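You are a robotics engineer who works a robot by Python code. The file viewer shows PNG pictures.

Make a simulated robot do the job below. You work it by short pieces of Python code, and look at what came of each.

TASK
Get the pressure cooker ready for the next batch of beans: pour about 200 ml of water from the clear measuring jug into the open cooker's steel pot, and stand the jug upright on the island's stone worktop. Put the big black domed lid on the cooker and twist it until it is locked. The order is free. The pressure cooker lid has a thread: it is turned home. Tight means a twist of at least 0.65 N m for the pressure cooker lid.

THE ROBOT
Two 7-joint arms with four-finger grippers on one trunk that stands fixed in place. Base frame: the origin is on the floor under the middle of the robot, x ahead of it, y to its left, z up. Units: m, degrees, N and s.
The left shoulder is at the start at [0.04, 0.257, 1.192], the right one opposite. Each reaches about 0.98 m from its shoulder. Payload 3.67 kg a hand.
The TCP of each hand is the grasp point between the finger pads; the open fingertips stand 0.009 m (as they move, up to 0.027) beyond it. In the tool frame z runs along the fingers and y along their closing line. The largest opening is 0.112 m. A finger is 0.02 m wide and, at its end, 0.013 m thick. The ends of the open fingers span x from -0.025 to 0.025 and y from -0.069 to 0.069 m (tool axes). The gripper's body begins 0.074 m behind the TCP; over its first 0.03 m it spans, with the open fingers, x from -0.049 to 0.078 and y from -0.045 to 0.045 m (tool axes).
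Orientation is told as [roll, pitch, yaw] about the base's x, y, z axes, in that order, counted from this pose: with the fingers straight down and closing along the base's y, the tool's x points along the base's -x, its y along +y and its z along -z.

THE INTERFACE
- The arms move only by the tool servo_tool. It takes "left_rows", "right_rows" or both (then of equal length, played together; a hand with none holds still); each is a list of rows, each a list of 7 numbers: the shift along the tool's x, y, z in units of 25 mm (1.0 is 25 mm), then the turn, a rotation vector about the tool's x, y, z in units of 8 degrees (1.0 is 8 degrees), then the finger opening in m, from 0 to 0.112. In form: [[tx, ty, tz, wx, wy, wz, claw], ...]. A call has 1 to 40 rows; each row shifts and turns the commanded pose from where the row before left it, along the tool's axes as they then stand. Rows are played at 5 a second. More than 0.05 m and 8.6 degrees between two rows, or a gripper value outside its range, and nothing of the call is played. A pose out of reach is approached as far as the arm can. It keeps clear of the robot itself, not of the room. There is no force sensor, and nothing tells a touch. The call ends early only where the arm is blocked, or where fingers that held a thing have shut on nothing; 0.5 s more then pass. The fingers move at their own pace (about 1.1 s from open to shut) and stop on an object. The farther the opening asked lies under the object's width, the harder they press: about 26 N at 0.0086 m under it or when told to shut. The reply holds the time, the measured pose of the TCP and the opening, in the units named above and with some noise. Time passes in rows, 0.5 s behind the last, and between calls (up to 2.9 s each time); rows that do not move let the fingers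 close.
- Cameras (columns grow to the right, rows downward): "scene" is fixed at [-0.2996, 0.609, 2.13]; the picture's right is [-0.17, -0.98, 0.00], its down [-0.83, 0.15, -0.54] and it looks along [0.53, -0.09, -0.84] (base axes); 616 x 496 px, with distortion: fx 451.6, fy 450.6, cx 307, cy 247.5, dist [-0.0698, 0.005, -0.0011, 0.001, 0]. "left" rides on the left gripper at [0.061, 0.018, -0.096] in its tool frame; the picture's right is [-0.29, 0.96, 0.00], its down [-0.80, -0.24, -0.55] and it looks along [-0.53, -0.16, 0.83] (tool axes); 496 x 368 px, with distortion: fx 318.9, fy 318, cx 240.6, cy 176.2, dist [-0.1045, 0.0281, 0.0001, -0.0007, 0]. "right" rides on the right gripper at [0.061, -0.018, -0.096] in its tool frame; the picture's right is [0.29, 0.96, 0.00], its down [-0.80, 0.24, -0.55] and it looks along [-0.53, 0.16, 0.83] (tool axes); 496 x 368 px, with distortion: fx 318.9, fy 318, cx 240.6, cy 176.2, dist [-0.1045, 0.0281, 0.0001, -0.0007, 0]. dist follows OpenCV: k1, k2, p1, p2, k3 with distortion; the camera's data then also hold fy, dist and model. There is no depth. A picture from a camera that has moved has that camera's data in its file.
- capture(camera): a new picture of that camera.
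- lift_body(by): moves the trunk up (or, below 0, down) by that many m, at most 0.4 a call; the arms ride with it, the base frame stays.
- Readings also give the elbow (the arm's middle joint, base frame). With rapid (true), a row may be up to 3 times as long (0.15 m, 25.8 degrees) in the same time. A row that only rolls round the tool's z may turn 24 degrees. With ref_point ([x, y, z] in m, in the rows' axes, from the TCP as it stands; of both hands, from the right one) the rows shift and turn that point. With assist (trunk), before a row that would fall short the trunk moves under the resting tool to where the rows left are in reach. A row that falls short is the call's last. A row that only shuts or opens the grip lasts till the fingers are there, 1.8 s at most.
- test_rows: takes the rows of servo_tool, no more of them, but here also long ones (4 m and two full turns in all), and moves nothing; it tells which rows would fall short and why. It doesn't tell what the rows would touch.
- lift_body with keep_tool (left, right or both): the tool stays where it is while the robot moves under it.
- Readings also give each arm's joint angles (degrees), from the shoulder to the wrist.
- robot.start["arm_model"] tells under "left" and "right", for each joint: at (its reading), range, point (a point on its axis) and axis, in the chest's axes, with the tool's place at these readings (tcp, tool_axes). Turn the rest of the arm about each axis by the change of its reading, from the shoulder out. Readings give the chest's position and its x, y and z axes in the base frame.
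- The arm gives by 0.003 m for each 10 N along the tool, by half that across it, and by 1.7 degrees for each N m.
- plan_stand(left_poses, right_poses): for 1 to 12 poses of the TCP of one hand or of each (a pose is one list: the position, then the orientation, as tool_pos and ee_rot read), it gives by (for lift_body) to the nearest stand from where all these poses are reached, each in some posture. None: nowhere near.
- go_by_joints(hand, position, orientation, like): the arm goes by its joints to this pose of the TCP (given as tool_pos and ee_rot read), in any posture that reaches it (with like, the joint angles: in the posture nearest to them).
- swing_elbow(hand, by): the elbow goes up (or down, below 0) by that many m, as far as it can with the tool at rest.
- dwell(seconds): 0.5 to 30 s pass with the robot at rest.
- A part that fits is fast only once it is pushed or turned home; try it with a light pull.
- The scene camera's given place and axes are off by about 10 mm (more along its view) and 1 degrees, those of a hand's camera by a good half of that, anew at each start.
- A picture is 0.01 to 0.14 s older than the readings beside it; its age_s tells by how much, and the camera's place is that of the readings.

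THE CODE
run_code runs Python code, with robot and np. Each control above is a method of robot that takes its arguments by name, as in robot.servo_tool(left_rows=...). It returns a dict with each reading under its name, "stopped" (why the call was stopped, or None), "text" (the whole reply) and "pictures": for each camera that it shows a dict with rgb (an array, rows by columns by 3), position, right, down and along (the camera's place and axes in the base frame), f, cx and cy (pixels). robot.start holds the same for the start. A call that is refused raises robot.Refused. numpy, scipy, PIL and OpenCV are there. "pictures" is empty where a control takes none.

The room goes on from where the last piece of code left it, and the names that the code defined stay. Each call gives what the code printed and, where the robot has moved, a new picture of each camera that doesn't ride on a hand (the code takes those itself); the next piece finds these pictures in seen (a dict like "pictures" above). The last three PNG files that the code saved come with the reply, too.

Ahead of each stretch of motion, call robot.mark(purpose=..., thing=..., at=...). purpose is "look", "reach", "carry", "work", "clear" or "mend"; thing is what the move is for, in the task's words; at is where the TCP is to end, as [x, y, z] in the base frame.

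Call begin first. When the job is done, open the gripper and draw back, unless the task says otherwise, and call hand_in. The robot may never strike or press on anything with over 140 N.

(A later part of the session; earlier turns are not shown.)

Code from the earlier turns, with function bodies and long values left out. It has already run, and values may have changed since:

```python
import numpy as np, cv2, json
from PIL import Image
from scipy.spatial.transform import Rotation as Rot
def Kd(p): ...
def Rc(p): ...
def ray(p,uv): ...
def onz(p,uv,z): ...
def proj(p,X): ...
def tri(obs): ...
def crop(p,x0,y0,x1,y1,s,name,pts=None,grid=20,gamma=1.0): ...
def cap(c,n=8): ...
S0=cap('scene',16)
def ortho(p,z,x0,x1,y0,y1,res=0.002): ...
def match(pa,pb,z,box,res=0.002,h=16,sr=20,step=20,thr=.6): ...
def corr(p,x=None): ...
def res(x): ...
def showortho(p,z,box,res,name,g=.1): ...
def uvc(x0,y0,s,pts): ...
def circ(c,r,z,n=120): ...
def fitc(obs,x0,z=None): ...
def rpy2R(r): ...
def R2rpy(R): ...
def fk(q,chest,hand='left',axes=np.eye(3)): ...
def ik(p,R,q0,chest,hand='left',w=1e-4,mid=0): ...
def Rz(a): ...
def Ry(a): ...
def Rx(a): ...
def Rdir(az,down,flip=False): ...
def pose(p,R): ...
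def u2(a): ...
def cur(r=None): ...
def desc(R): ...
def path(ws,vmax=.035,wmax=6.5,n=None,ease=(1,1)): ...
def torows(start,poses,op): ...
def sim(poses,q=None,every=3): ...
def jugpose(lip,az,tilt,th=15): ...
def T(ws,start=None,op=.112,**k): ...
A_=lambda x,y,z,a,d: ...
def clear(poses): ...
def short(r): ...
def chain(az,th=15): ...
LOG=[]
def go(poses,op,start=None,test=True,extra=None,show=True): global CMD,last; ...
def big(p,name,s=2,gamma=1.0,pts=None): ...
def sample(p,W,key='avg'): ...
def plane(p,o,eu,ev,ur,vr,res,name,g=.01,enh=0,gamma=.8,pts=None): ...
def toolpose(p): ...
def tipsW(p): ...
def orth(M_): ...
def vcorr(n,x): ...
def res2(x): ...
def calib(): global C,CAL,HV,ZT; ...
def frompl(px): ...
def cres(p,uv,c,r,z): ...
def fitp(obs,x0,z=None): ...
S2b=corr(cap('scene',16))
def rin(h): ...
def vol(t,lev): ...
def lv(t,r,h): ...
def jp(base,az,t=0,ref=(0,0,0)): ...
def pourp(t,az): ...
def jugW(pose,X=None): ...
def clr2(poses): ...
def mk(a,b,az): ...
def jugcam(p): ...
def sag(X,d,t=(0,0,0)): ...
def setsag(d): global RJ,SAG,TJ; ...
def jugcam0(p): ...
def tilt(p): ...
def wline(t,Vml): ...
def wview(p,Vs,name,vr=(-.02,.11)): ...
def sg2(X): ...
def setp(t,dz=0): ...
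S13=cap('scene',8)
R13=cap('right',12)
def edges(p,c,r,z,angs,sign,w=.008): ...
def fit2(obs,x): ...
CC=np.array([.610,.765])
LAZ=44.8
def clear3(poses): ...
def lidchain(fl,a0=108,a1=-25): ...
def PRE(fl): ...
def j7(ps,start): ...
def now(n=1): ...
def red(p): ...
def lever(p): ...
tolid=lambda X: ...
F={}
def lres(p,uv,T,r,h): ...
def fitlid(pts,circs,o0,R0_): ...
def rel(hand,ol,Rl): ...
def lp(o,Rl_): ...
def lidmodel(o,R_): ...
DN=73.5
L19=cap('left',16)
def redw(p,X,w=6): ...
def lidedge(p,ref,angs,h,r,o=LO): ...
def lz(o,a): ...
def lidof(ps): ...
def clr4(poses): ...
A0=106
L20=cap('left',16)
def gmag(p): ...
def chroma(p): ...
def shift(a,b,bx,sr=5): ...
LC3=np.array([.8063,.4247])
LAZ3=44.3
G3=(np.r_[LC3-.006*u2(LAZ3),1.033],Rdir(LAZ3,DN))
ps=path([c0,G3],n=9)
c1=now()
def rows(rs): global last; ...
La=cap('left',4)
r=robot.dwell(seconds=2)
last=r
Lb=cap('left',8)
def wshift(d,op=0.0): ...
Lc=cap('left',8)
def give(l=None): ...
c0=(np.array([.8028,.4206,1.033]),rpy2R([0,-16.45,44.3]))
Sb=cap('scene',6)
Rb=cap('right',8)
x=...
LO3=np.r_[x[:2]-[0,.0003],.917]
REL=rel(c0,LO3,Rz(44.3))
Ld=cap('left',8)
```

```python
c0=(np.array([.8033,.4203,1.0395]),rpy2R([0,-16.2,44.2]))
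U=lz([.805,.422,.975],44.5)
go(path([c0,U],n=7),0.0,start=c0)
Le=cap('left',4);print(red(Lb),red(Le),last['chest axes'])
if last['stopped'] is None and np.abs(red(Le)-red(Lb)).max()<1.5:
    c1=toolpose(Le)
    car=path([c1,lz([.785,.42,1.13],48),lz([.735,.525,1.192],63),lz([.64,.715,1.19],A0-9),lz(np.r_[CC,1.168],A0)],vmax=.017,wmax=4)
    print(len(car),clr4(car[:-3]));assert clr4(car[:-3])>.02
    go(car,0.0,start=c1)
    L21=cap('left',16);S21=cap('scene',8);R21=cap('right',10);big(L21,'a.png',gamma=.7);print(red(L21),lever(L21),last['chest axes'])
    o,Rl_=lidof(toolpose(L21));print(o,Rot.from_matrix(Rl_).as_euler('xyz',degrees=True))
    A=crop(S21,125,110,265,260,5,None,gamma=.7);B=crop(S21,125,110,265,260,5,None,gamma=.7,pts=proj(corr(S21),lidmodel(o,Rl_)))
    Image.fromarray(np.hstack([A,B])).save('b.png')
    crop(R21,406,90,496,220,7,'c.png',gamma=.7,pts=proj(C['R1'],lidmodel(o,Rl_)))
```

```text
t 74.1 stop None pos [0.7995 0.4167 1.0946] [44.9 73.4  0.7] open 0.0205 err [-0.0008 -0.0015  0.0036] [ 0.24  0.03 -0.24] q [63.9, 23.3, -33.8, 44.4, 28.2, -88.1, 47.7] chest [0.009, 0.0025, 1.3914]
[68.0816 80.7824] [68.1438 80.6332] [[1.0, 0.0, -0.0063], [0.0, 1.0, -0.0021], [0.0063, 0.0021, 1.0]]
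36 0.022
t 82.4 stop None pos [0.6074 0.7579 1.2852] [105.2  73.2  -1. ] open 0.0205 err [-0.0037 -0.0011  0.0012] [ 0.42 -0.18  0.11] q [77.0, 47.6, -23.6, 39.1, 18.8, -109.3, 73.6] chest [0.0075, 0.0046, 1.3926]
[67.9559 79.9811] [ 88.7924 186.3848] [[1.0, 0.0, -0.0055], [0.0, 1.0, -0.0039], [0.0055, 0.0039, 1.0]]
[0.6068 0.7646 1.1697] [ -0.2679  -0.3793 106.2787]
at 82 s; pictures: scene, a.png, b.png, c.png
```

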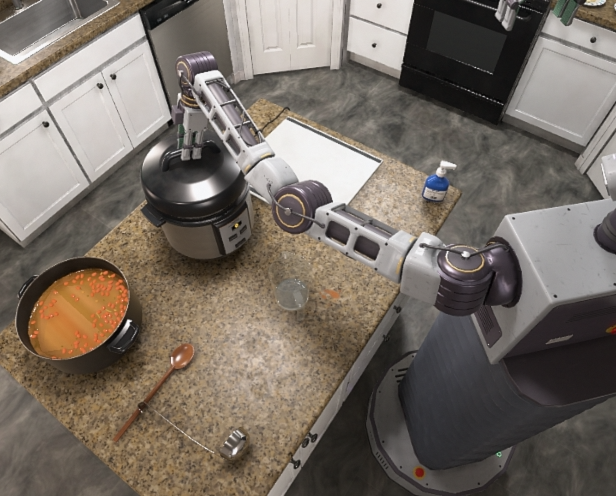

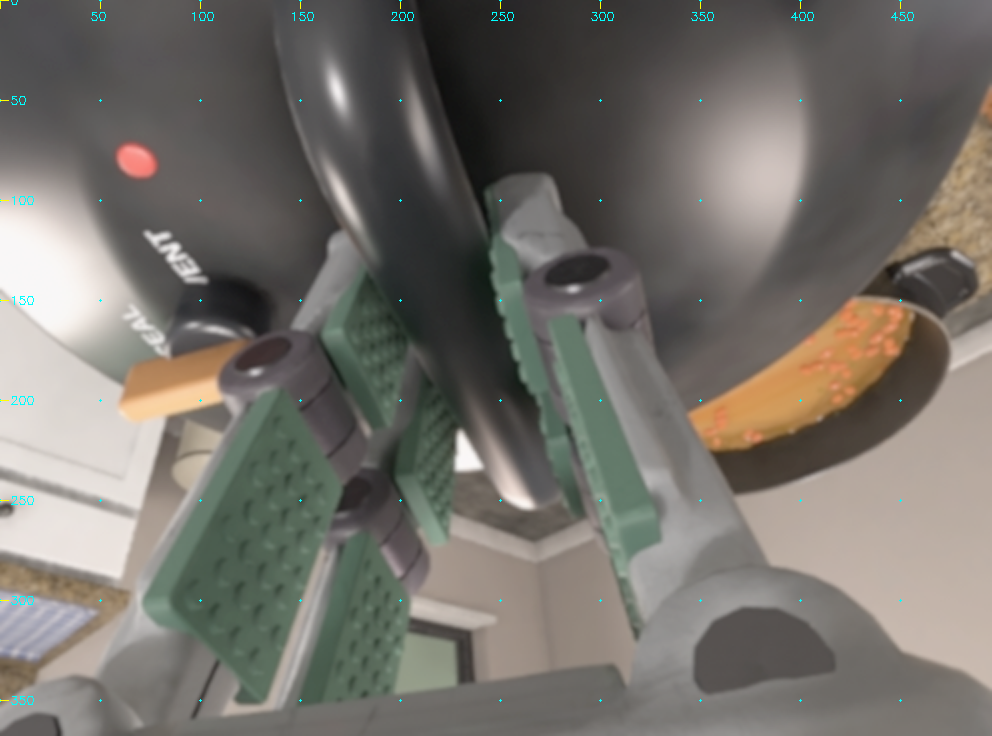

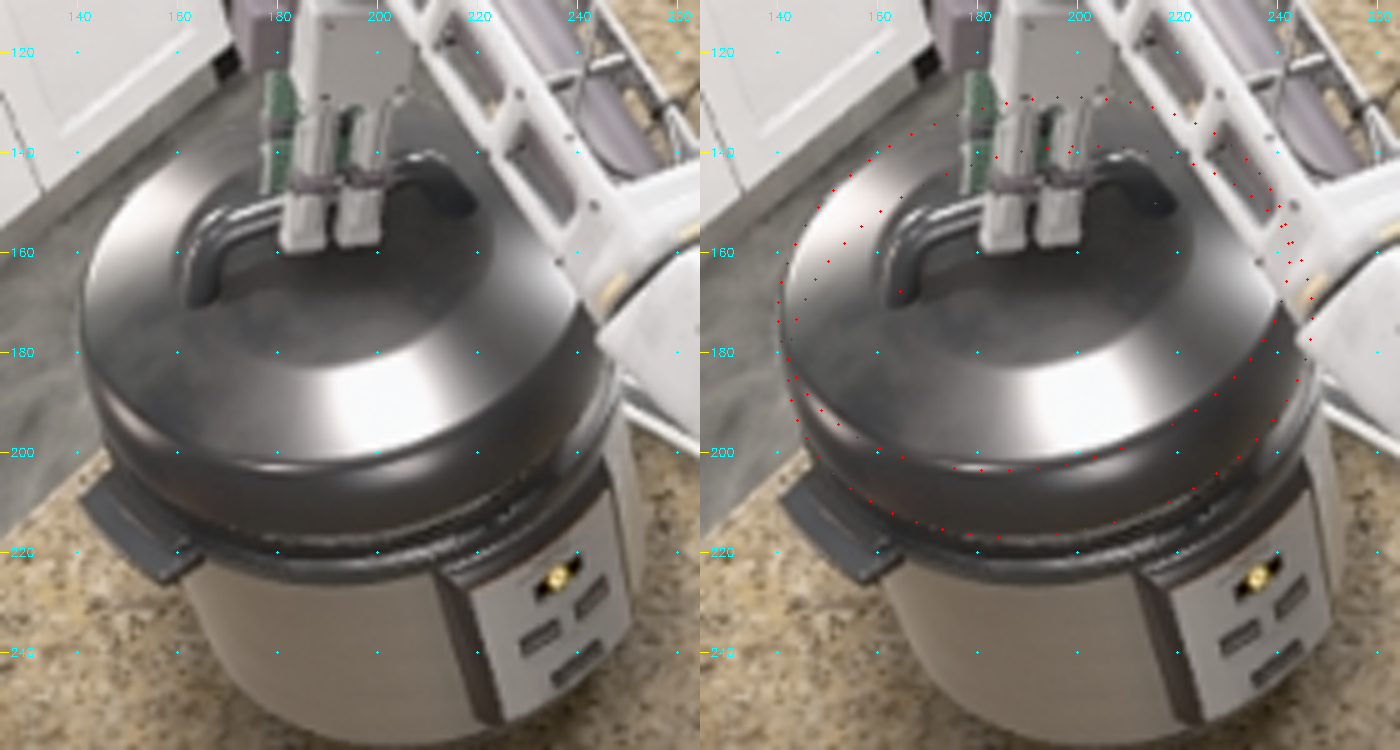

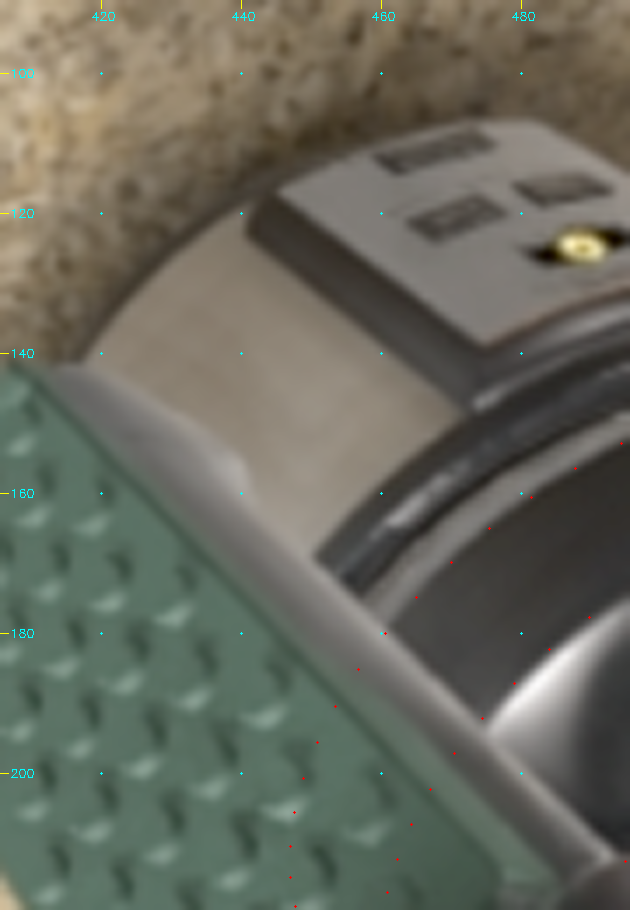

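```python
def avgpose(p):
    a,b=toolpose(p);c,d=cur();return ((a+c)/2,orth(b+d))
def button(p):
    a=p['avg'][218:233,228:244];m=np.clip(a[...,0]-a[...,2]-30,0,None);v,u=np.indices(m.shape);return np.array([(m*u).sum(),(m*v).sum()])/m.sum()+[228,218]
def gray(p): return p['avg'].mean(2).astype(np.float32)
def state(img=None):
    global Lx,Sx
    Lx=cap('left',3);Sx=cap('scene',2)
    o,Rl_=lidof(avgpose(Lx))
    print('lid',o,Rot.from_matrix(Rl_).as_euler('xyz',degrees=True).round(2),'tilt',last['chest axes'][0][2],last['chest axes'][1][2],last['chest axes'][0][1],'red',(red(Lx)-red(L21)).round(1),'cooker',shift(gray(S13),gray(Sx),(226,228,250,250)),shift(gray(S13),gray(Sx),(138,210,162,229)))
    if img:
        A=crop(Sx,125,110,265,260,5,None,gamma=.7);B=crop(Sx,125,110,265,260,5,None,gamma=.7,pts=proj(corr(Sx),lidmodel(o,Rl_)))
        Image.fromarray(np.hstack([A,B])).save(img)
    return o,Rl_
c0=avgpose(L21)
ps=[lz([x_,.765,z_],A0) for x_,z_ in ((.608,1.167),(.6095,1.162),(.6098,1.156),(.6098,1.151),(.6098,1.147),(.6098,1.144),(.6098,1.142))]
go(ps,0.0,start=c0)
state('a.png');Rx_=cap('right',8);crop(Rx_,406,90,496,220,7,'c.png',gamma=.7);
```

```text
t 84.2 stop None pos [0.6109 0.7593 1.2591] [106.5  73.6   0.3] open 0.0205 err [0.     0.0003 0.0011] [-0.07  0.08  0.13] q [75.3, 47.1, -23.0, 37.7, 19.1, -107.3, 73.9] chest [0.0076, 0.0047, 1.3926]
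lid [0.6094 0.7655 1.1435] [  0.13   0.03 106.2 ] tilt -0.0057 -0.0042 0.0001 red [-0.3  0. ] cooker [-0.    0.03  1.  ] [ 0.05 -0.07  0.98]
at 84 s; pictures: scene, a.png, c.png
```

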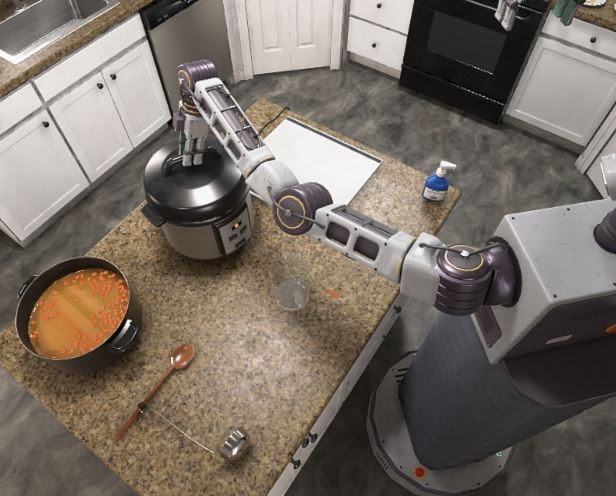

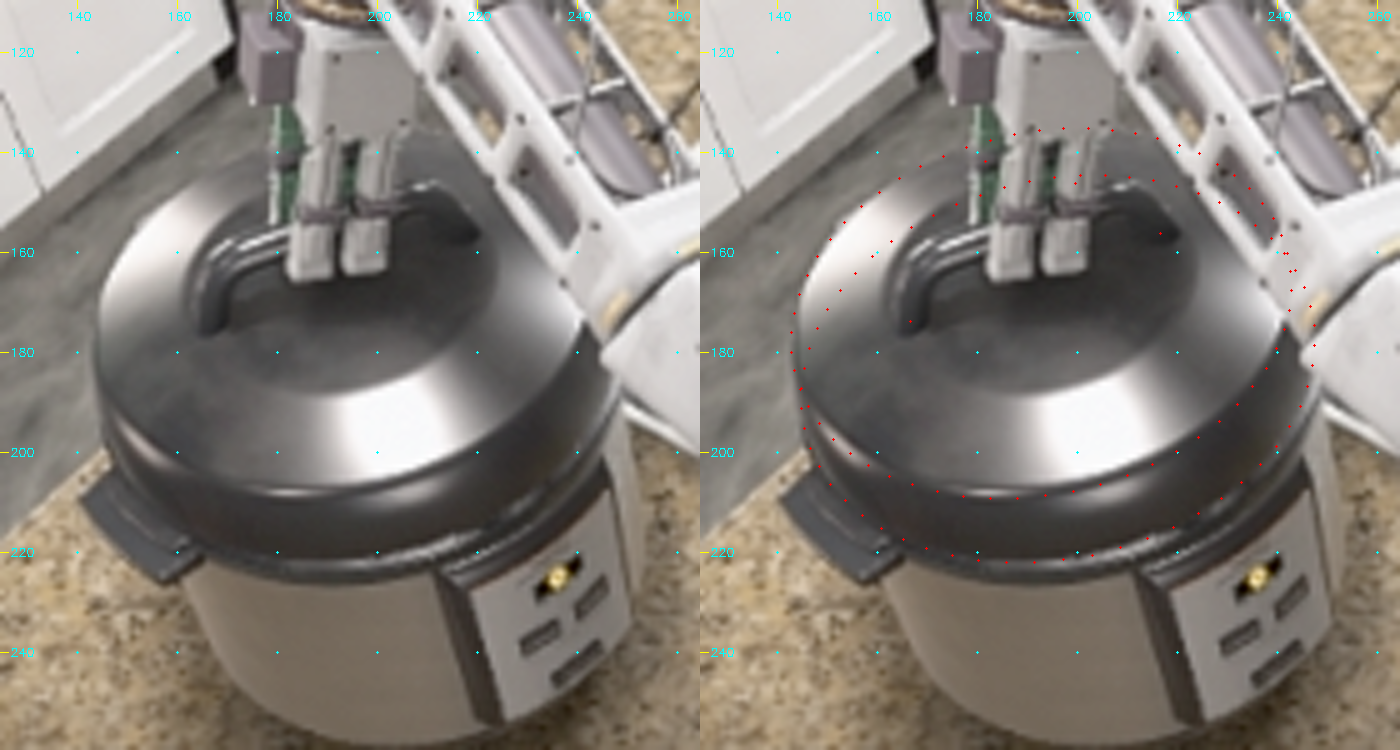

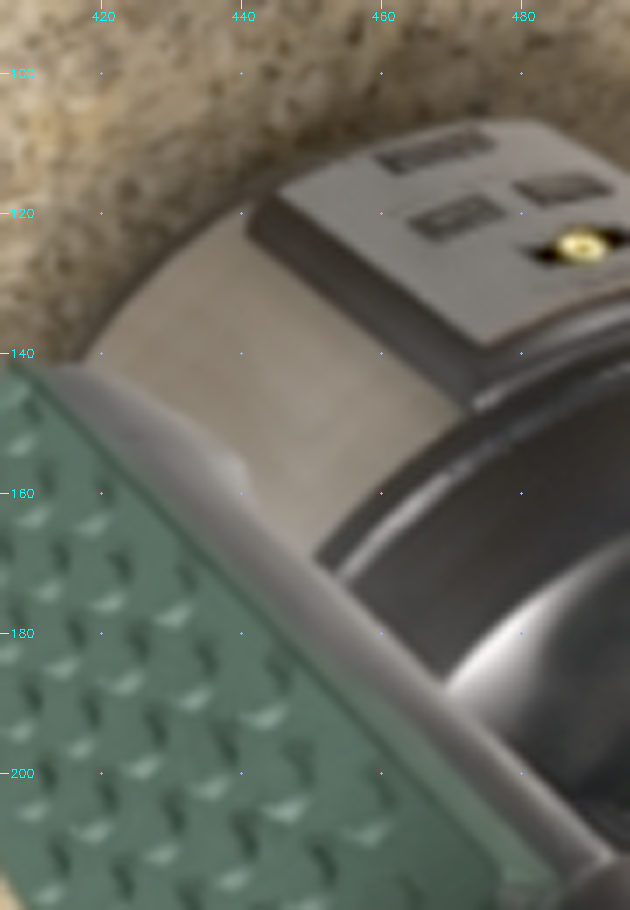

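```python
ZL=1.135
go([lz([.6098,.765,z_],A0) for z_ in (1.1395,1.137,ZL)],0.0,start=CMD)
state();
```

```text
t 85.0 stop None pos [0.6108 0.7593 1.259 ] [105.5  73.3  -0.7] open 0.0205 err [-0.0001  0.0003  0.008 ] [ 0.29 -0.11  0.14] q [75.0, 47.1, -22.9, 37.8, 19.0, -106.8, 74.0] chest [0.0066, 0.0047, 1.3928]
lid [0.6106 0.7662 1.1439] [ -0.21  -0.25 106.19] tilt -0.0049 -0.0032 0.0 red [ 0.  -0.6] cooker [-0.    0.02  1.  ] [ 0.04 -0.07  0.98]
at 85 s; pictures: scene
```

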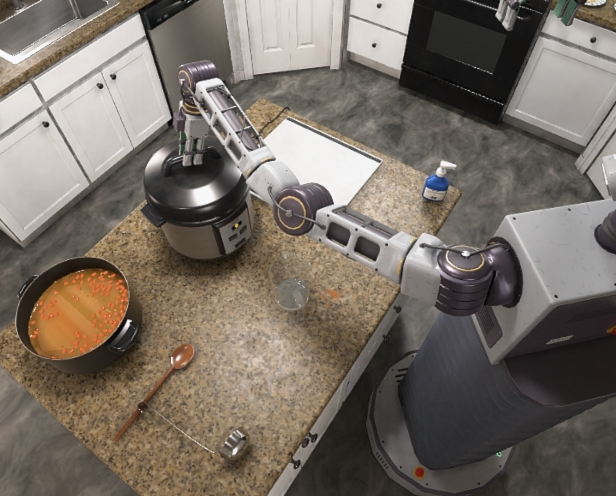

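```python
robot.mark(purpose='work',thing='big black domed lid',at=[float(v) for v in lz(np.r_[CC,1.143],60)[0]])
ANG=A0;AX=np.array([.6101,.7653])
def twist(d,n,dz=0):
    global ANG,ZL
    ps=[lz(np.r_[AX,ZL+dz*(i+1)/n],ANG-d*(i+1)/n) for i in range(n)]
    go(ps,0.0,start=CMD,show=False);ANG-=d;ZL+=dz
    print('cmd',ANG,ZL,'t',last['clock'],'open',last['left_opening'],end=' ')
    o,Rl_=state()
    yaw=Rot.from_matrix(Rl_).as_euler('xyz',degrees=True)[2];ck=np.hypot(*shift(gray(S13),gray(Sx),(226,228,250,250))[:2])
    return (yaw-ANG+180)%360-180,ck
for i in range(4):
    lag,ck=twist(15,4,-.0005 if i<2 else 0)
    if last['stopped'] or lag>1.1 or ck>.5 or np.abs(red(Lx)-red(L21)).max()>4 or last['left_opening']>.0215: break
crop(Sx,125,110,265,260,6,'a.png',gamma=.7);
```

```text
cmd 91 1.1345 t 86.1 open 0.0205 lid [0.6103 0.7668 1.1442] [-0.39 -0.32 91.45] tilt -0.0048 -0.0031 -0.0002 red [ 0.2 -0.8] cooker [-0.01  0.03  1.  ] [ 0.05 -0.07  0.98]
cmd 76 1.1340000000000001 t 87.2 open 0.0205 lid [0.6113 0.7653 1.1439] [-0.35 -0.31 76.97] tilt -0.0047 -0.003 -0.0001 red [ 0.1 -0.2] cooker [-0.02  0.02  0.99] [ 0.05 -0.07  0.98]
cmd 61 1.1340000000000001 t 88.4 open 0.0257 lid [0.6109 0.7645 1.144 ] [-0.21 -0.48 64.26] tilt -0.0046 -0.0026 -0.0001 red [ 2.9 15.2] cooker [-0.02  0.02  0.99] [ 0.05 -0.07  0.98]
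at 88 s; pictures: scene, a.png
```

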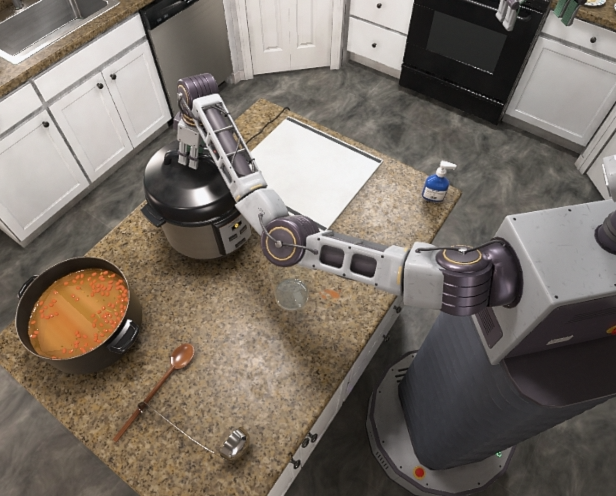

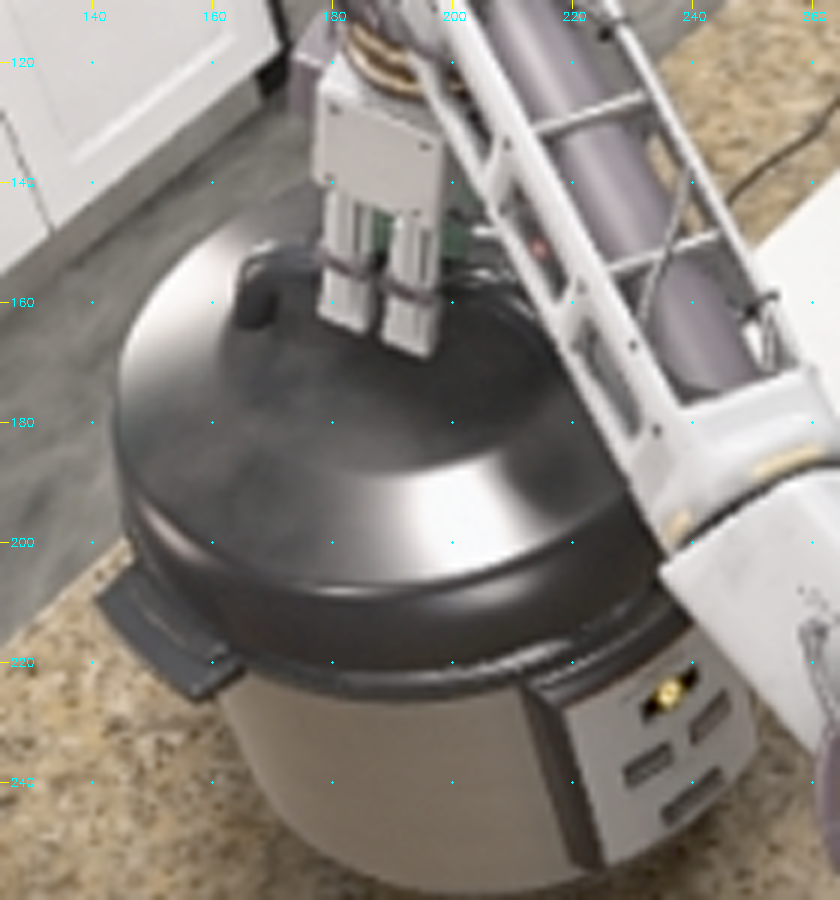

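```python
L22=cap('left',12);S22=cap('scene',8);R22=cap('right',10);big(L22,'a.png',gamma=.7)
def lidyaw(p):
    X=onz(corr(p),red(p),1.144+.0692);d=X[:2]-AX;return np.degrees(np.arctan2(d[1],d[0])),np.hypot(*d)
X=onz(corr(Lb),red(Lb),.917+.0692);d=X[:2]-LO3[:2];off=np.degrees(np.arctan2(d[1],d[0]))-44.3
print(lidyaw(L22)[0]-off,lidyaw(L22)[1],np.hypot(*d))
X=onz(corr(S22),redw(S22,np.r_[AX,1.144]+Rz(71)@F['red'],4),1.144+.0692);d=X[:2]-AX;print(np.degrees(np.arctan2(d[1],d[0])-np.arctan2(F['red'][1],F['red'][0])),np.hypot(*d))
X=lidmodel(np.r_[AX,1.144],Rz(71))
crop(S22,125,110,265,260,6,'b.png',gamma=.7,pts=proj(corr(S22),X))
Image.fromarray(np.hstack([crop(p,426,120,496,220,8,None,gamma=.7) for p in (Rx_,R22)])).save('c.png')
print(shift(gray(Rx_),gray(R22),(466,165,490,188)),shift(gray(Rx_),gray(R22),(445,105,490,145)))
print(last['text'])
```

```text
69.57589959487817 0.07526542362542707 0.0740375748710496
68.7208006142808 0.07823808196255978
[ 2.45 -1.56  0.91] [-0.27  0.16  0.99]
clock: 88.4
left_tool_pos: [0.6068, 0.7591, 1.2593]
left_ee_rot: [-0.2, -17.0, 64.3]
left_opening: 0.0257
left_joint angles: [62.3, 56.6, -20.0, 55.4, 36.0, -102.3, 39.8]
left_elbow: [0.2328, 0.5449, 1.3228]
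right_tool_pos: [0.4282, 0.0359, 1.6678]
right_ee_rot: [-0.1, -0.1, 0.1]
right_opening: 0.1119
right_joint angles: [151.3, 4.6, -105.3, 57.1, -32.4, 115.0, -122.7]
right_elbow: [0.215, -0.2545, 1.7009]
left joints allow a turn about the tool's z of: [210.0, -150.0]
trunk travel left (down, up): [-0.513, 0.001]
chest position: [0.0062, 0.0048, 1.3915]
chest axes: [[1.0, -0.0001, -0.0046], [0.0001, 1.0, -0.0026], [0.0046, 0.0026, 1.0]]
at 88 s; pictures: a.png, b.png, c.png
```

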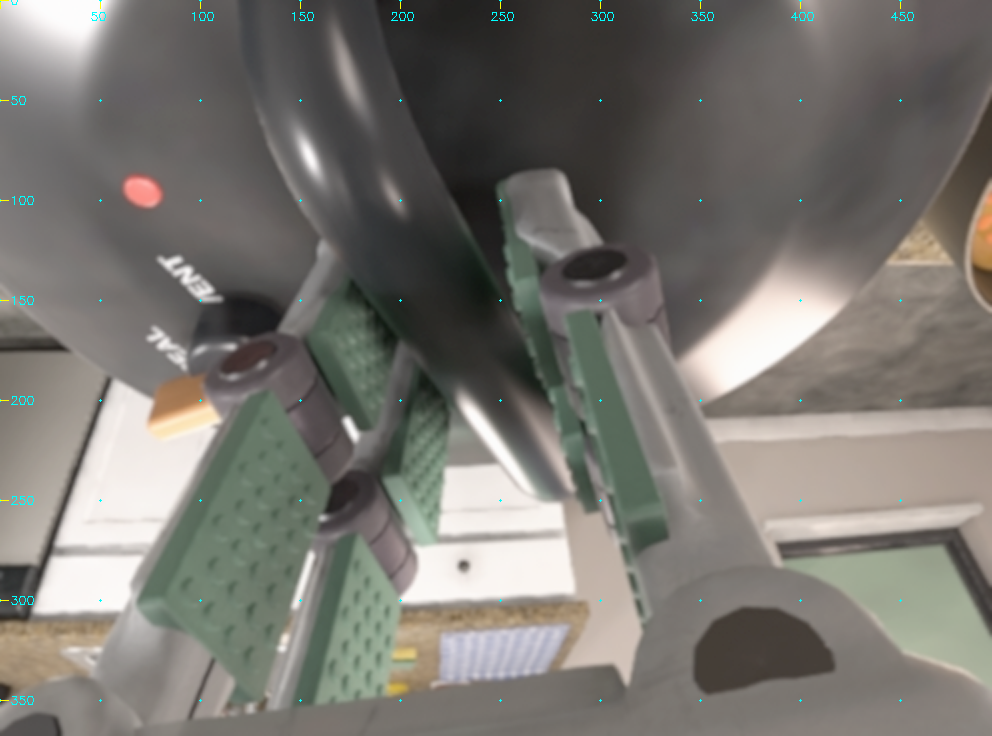

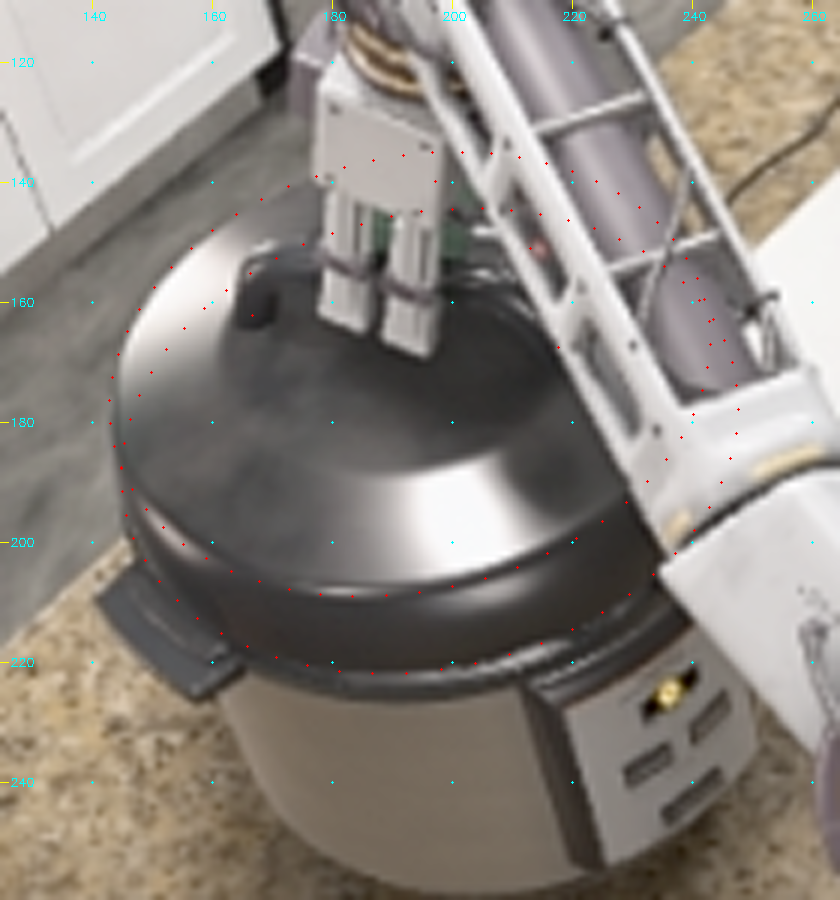

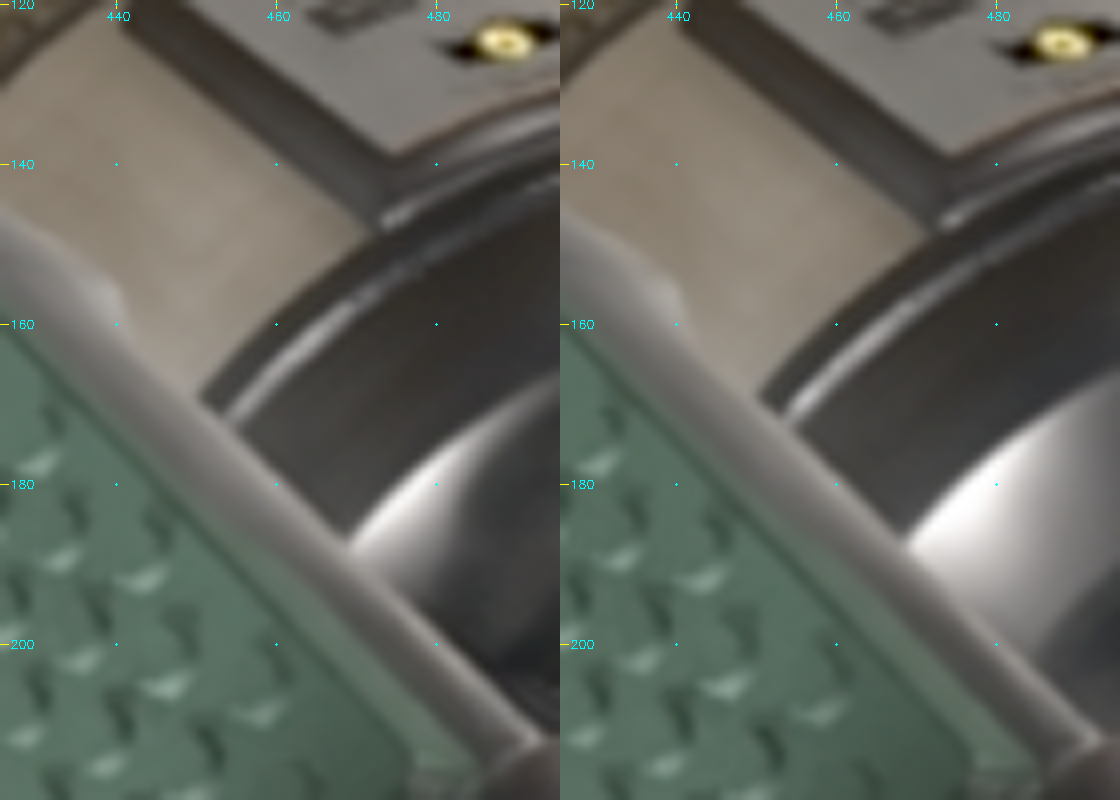

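```python
robot.mark(purpose='work',thing='big black domed lid',at=[float(v) for v in lz(np.r_[AX,1.144],68.5)[0]])
ps=[lz(np.r_[AX,z_],a_) for z_,a_ in ((1.135,64),(1.1365,67),(1.138,68.5),(1.140,68.5),(1.143,68.5),(1.146,68.5),(1.148,68.5))]
go(ps,0.0,start=CMD);ANG=68.5;ZL=1.148
state()
print('lid edge shift',shift(gray(S22),gray(Sx),(142,195,215,218)),shift(gray(S22),gray(Sx),(160,150,174,168)),lidyaw(Lx)[0]-off)
```

```text
t 90.0 stop None pos [0.6071 0.7589 1.2592] [70.2 73.8  0.7] open 0.0208 err [-0.0002 -0.001  -0.0048] [-0.16  0.27  1.06] q [63.7, 55.6, -20.5, 54.1, 33.9, -104.0, 44.3] chest [0.0077, 0.0062, 1.3918]
lid [0.6098 0.7639 1.1433] [ 0.16  0.26 69.66] tilt -0.0059 -0.0038 -0.0001 red [2.5 5.4] cooker [-0.03  0.01  0.99] [ 0.05 -0.07  0.98]
lid edge shift [ 0.1  -0.04  1.  ] [-0.04  0.01  1.  ] 70.7855031594002
at 90 s; pictures: scene
```

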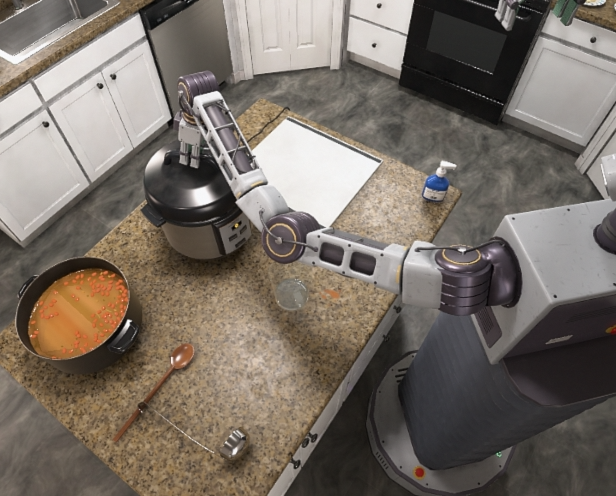

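```python
E=(np.array([.50,.58,1.37]),Rdir(55,62))
robot.mark(purpose='clear',thing='big black domed lid',at=[float(v) for v in E[0]])
c0=CMD
ps=path([c0,(c0[0]+[-.008,-.016,.055],c0[1]),E],vmax=.03)
op=np.r_[[.044]*4,np.linspace(.06,.112,4),[.112]*(len(ps)-8)]
r=robot.test_rows(left_rows=torows(c0,ps,op));print(len(ps),r['text']);assert 'short' not in r['text']
rows([[0,0,0,0,0,0,.044]])
assert last['left_opening']>.038
go(ps,op,start=c0)
SF=cap('scene',10);LF=cap('left',10);RF=cap('right',8)
print('lid',shift(gray(S22),gray(SF),(142,195,215,218)),shift(gray(S22),gray(SF),(160,150,174,168)),'cooker',shift(gray(S0),gray(SF),(226,228,250,250)))
A=crop(SF,125,110,335,320,4,None,gamma=.8,grid=0);Image.fromarray(A).save('a.png');big(LF,'b.png',gamma=.7)
Image.fromarray(np.clip(np.abs(SF['avg']-S2b['avg'])*4,0,255).astype(np.uint8)).resize((1232,992)).save('c.png')
```

```text
11 every row is in reach
t 91.7 None [0.607, 0.7596, 1.2623] [0.0, -16.2, 68.5] 0.0444 [[1.0, 0.0, -0.0047], [0.0, 1.0, -0.0029], [0.0047, 0.0029, 1.0]]
t 95.1 stop None pos [0.5    0.5812 1.3717] [55.2 62.2  0.4] open 0.1119 err [0.     0.0012 0.0017] [-0.06  0.26 -0.11] q [49.9, 83.2, -22.2, 108.5, 65.6, -109.5, 66.7] chest [0.0046, 0.0026, 1.3914]
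lid [ 0.18 -0.01  0.98] [-0.04  0.02  1.  ] cooker [-1.8   1.33  0.74]
at 95 s; pictures: scene, a.png, b.png, c.png
```

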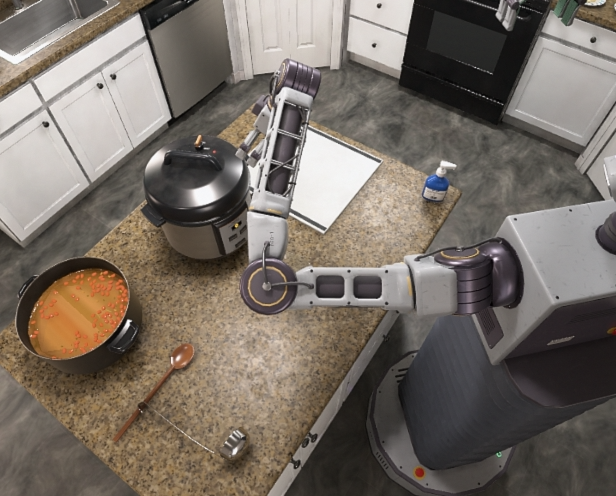

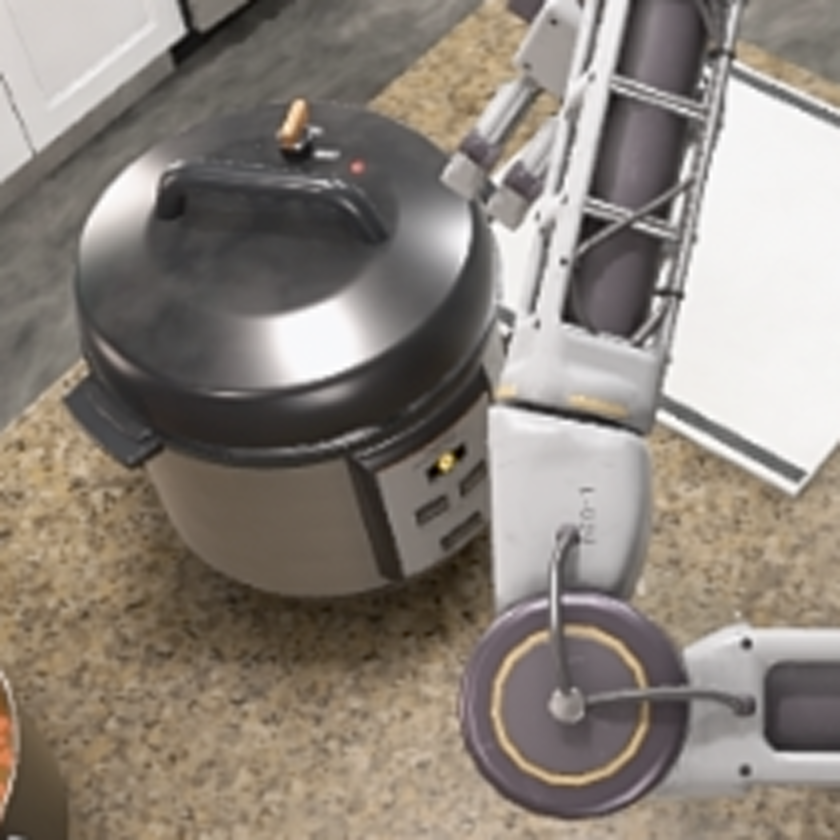

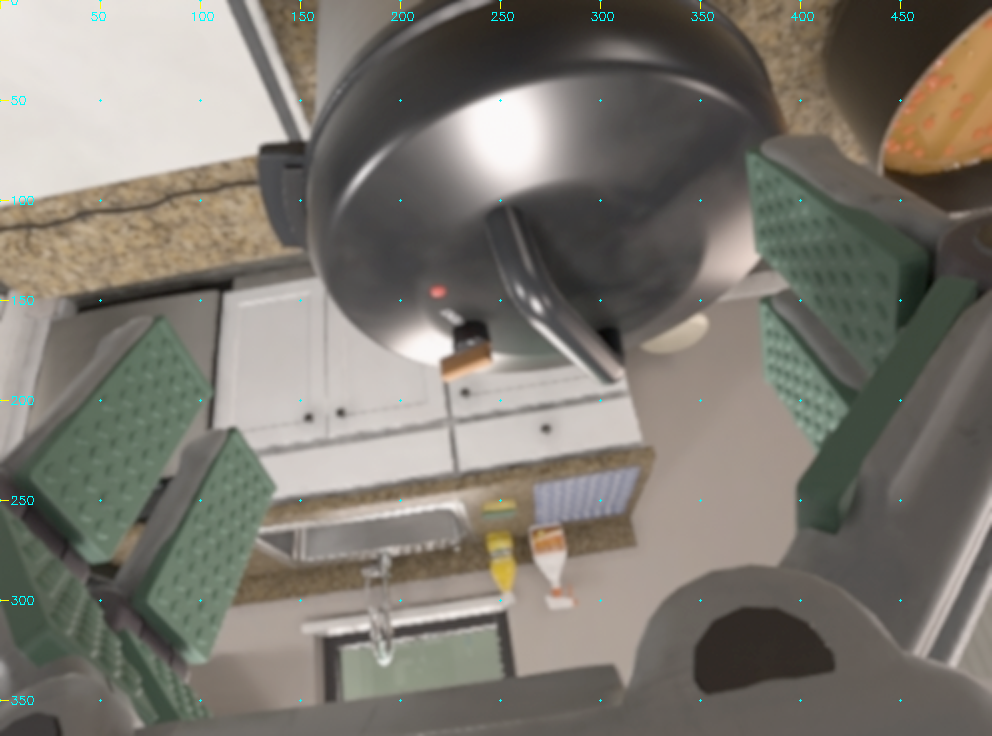

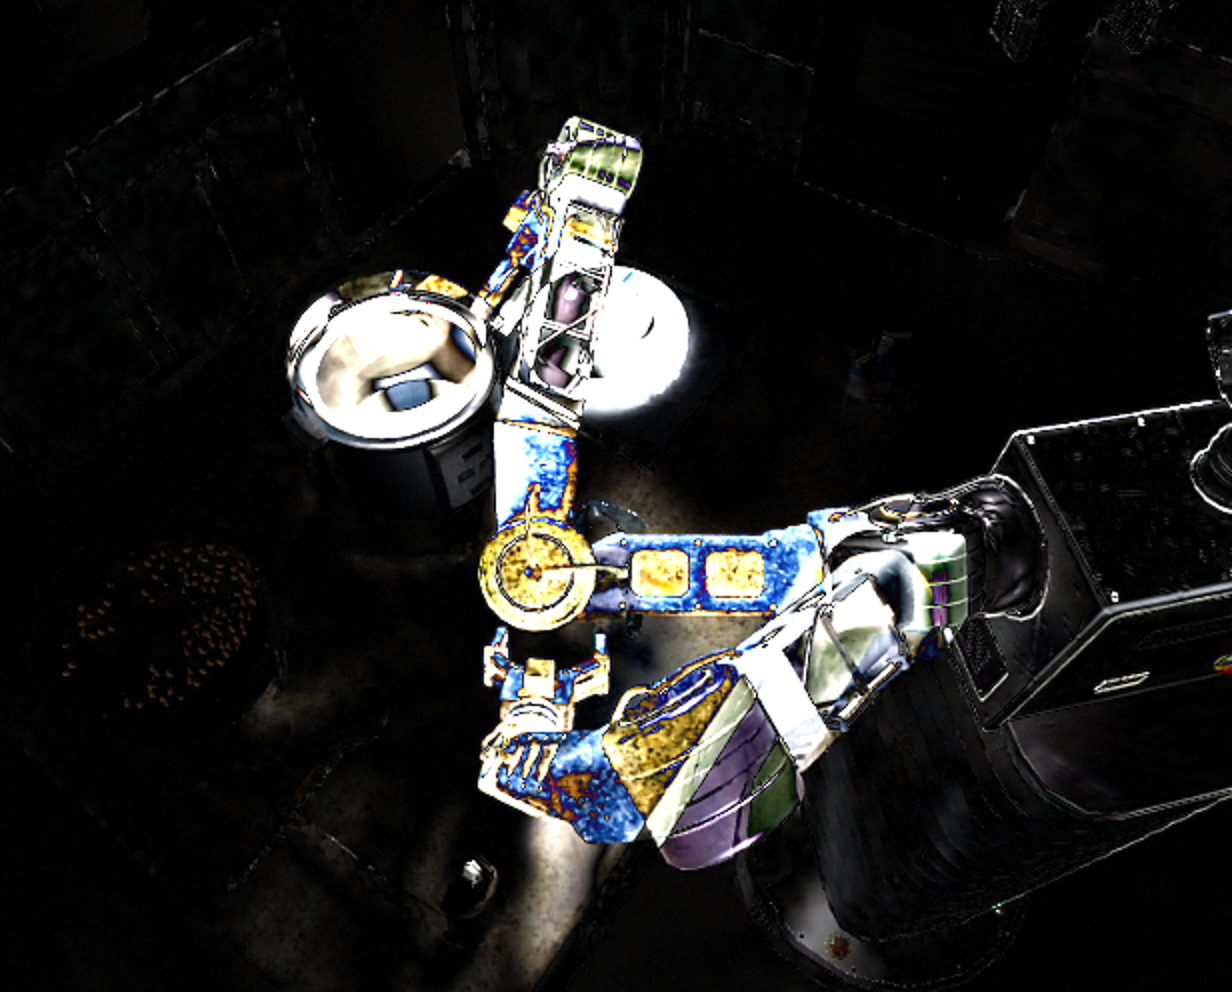

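```python
print('jug',shift(gray(R13),gray(RF),(426,8,472,52)),'cooker',shift(gray(S0),gray(SF),(222,226,243,250)))
Image.fromarray(np.hstack([crop(p,380,0,496,200,4,None,grid=0) for p in (R13,RF)])).save('a.png')
```

```text
jug [ 0.01 -0.04  0.85] cooker [0.01 0.04 1.  ]
at 95 s; pictures: a.png
```

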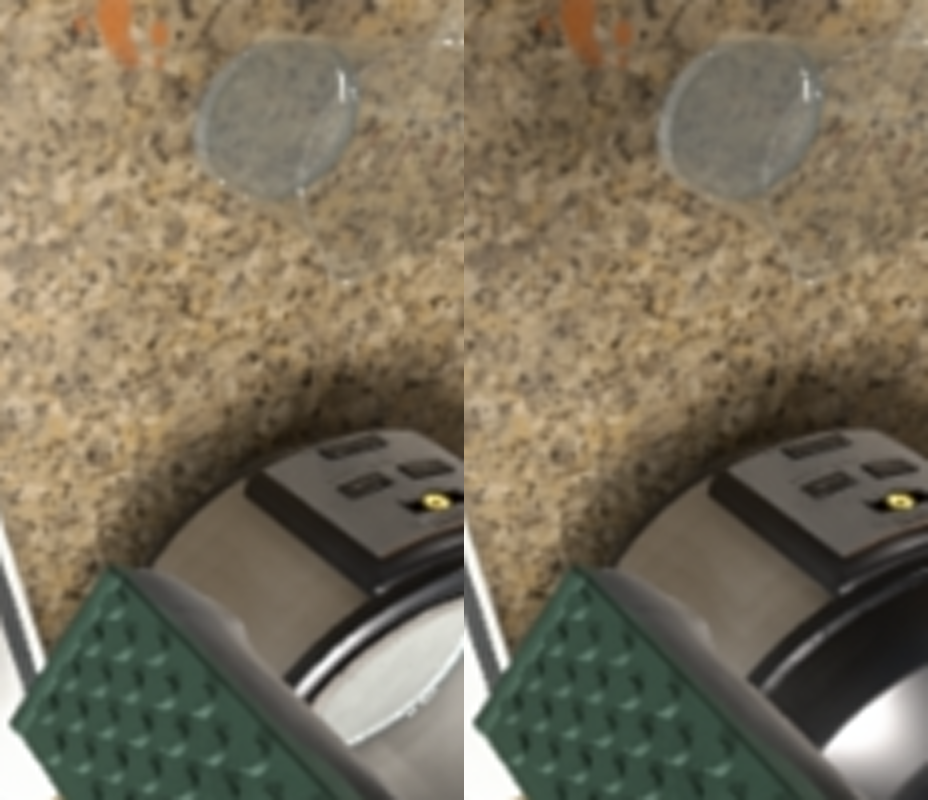

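Request:
hand_in()

```text
Handed in.
```

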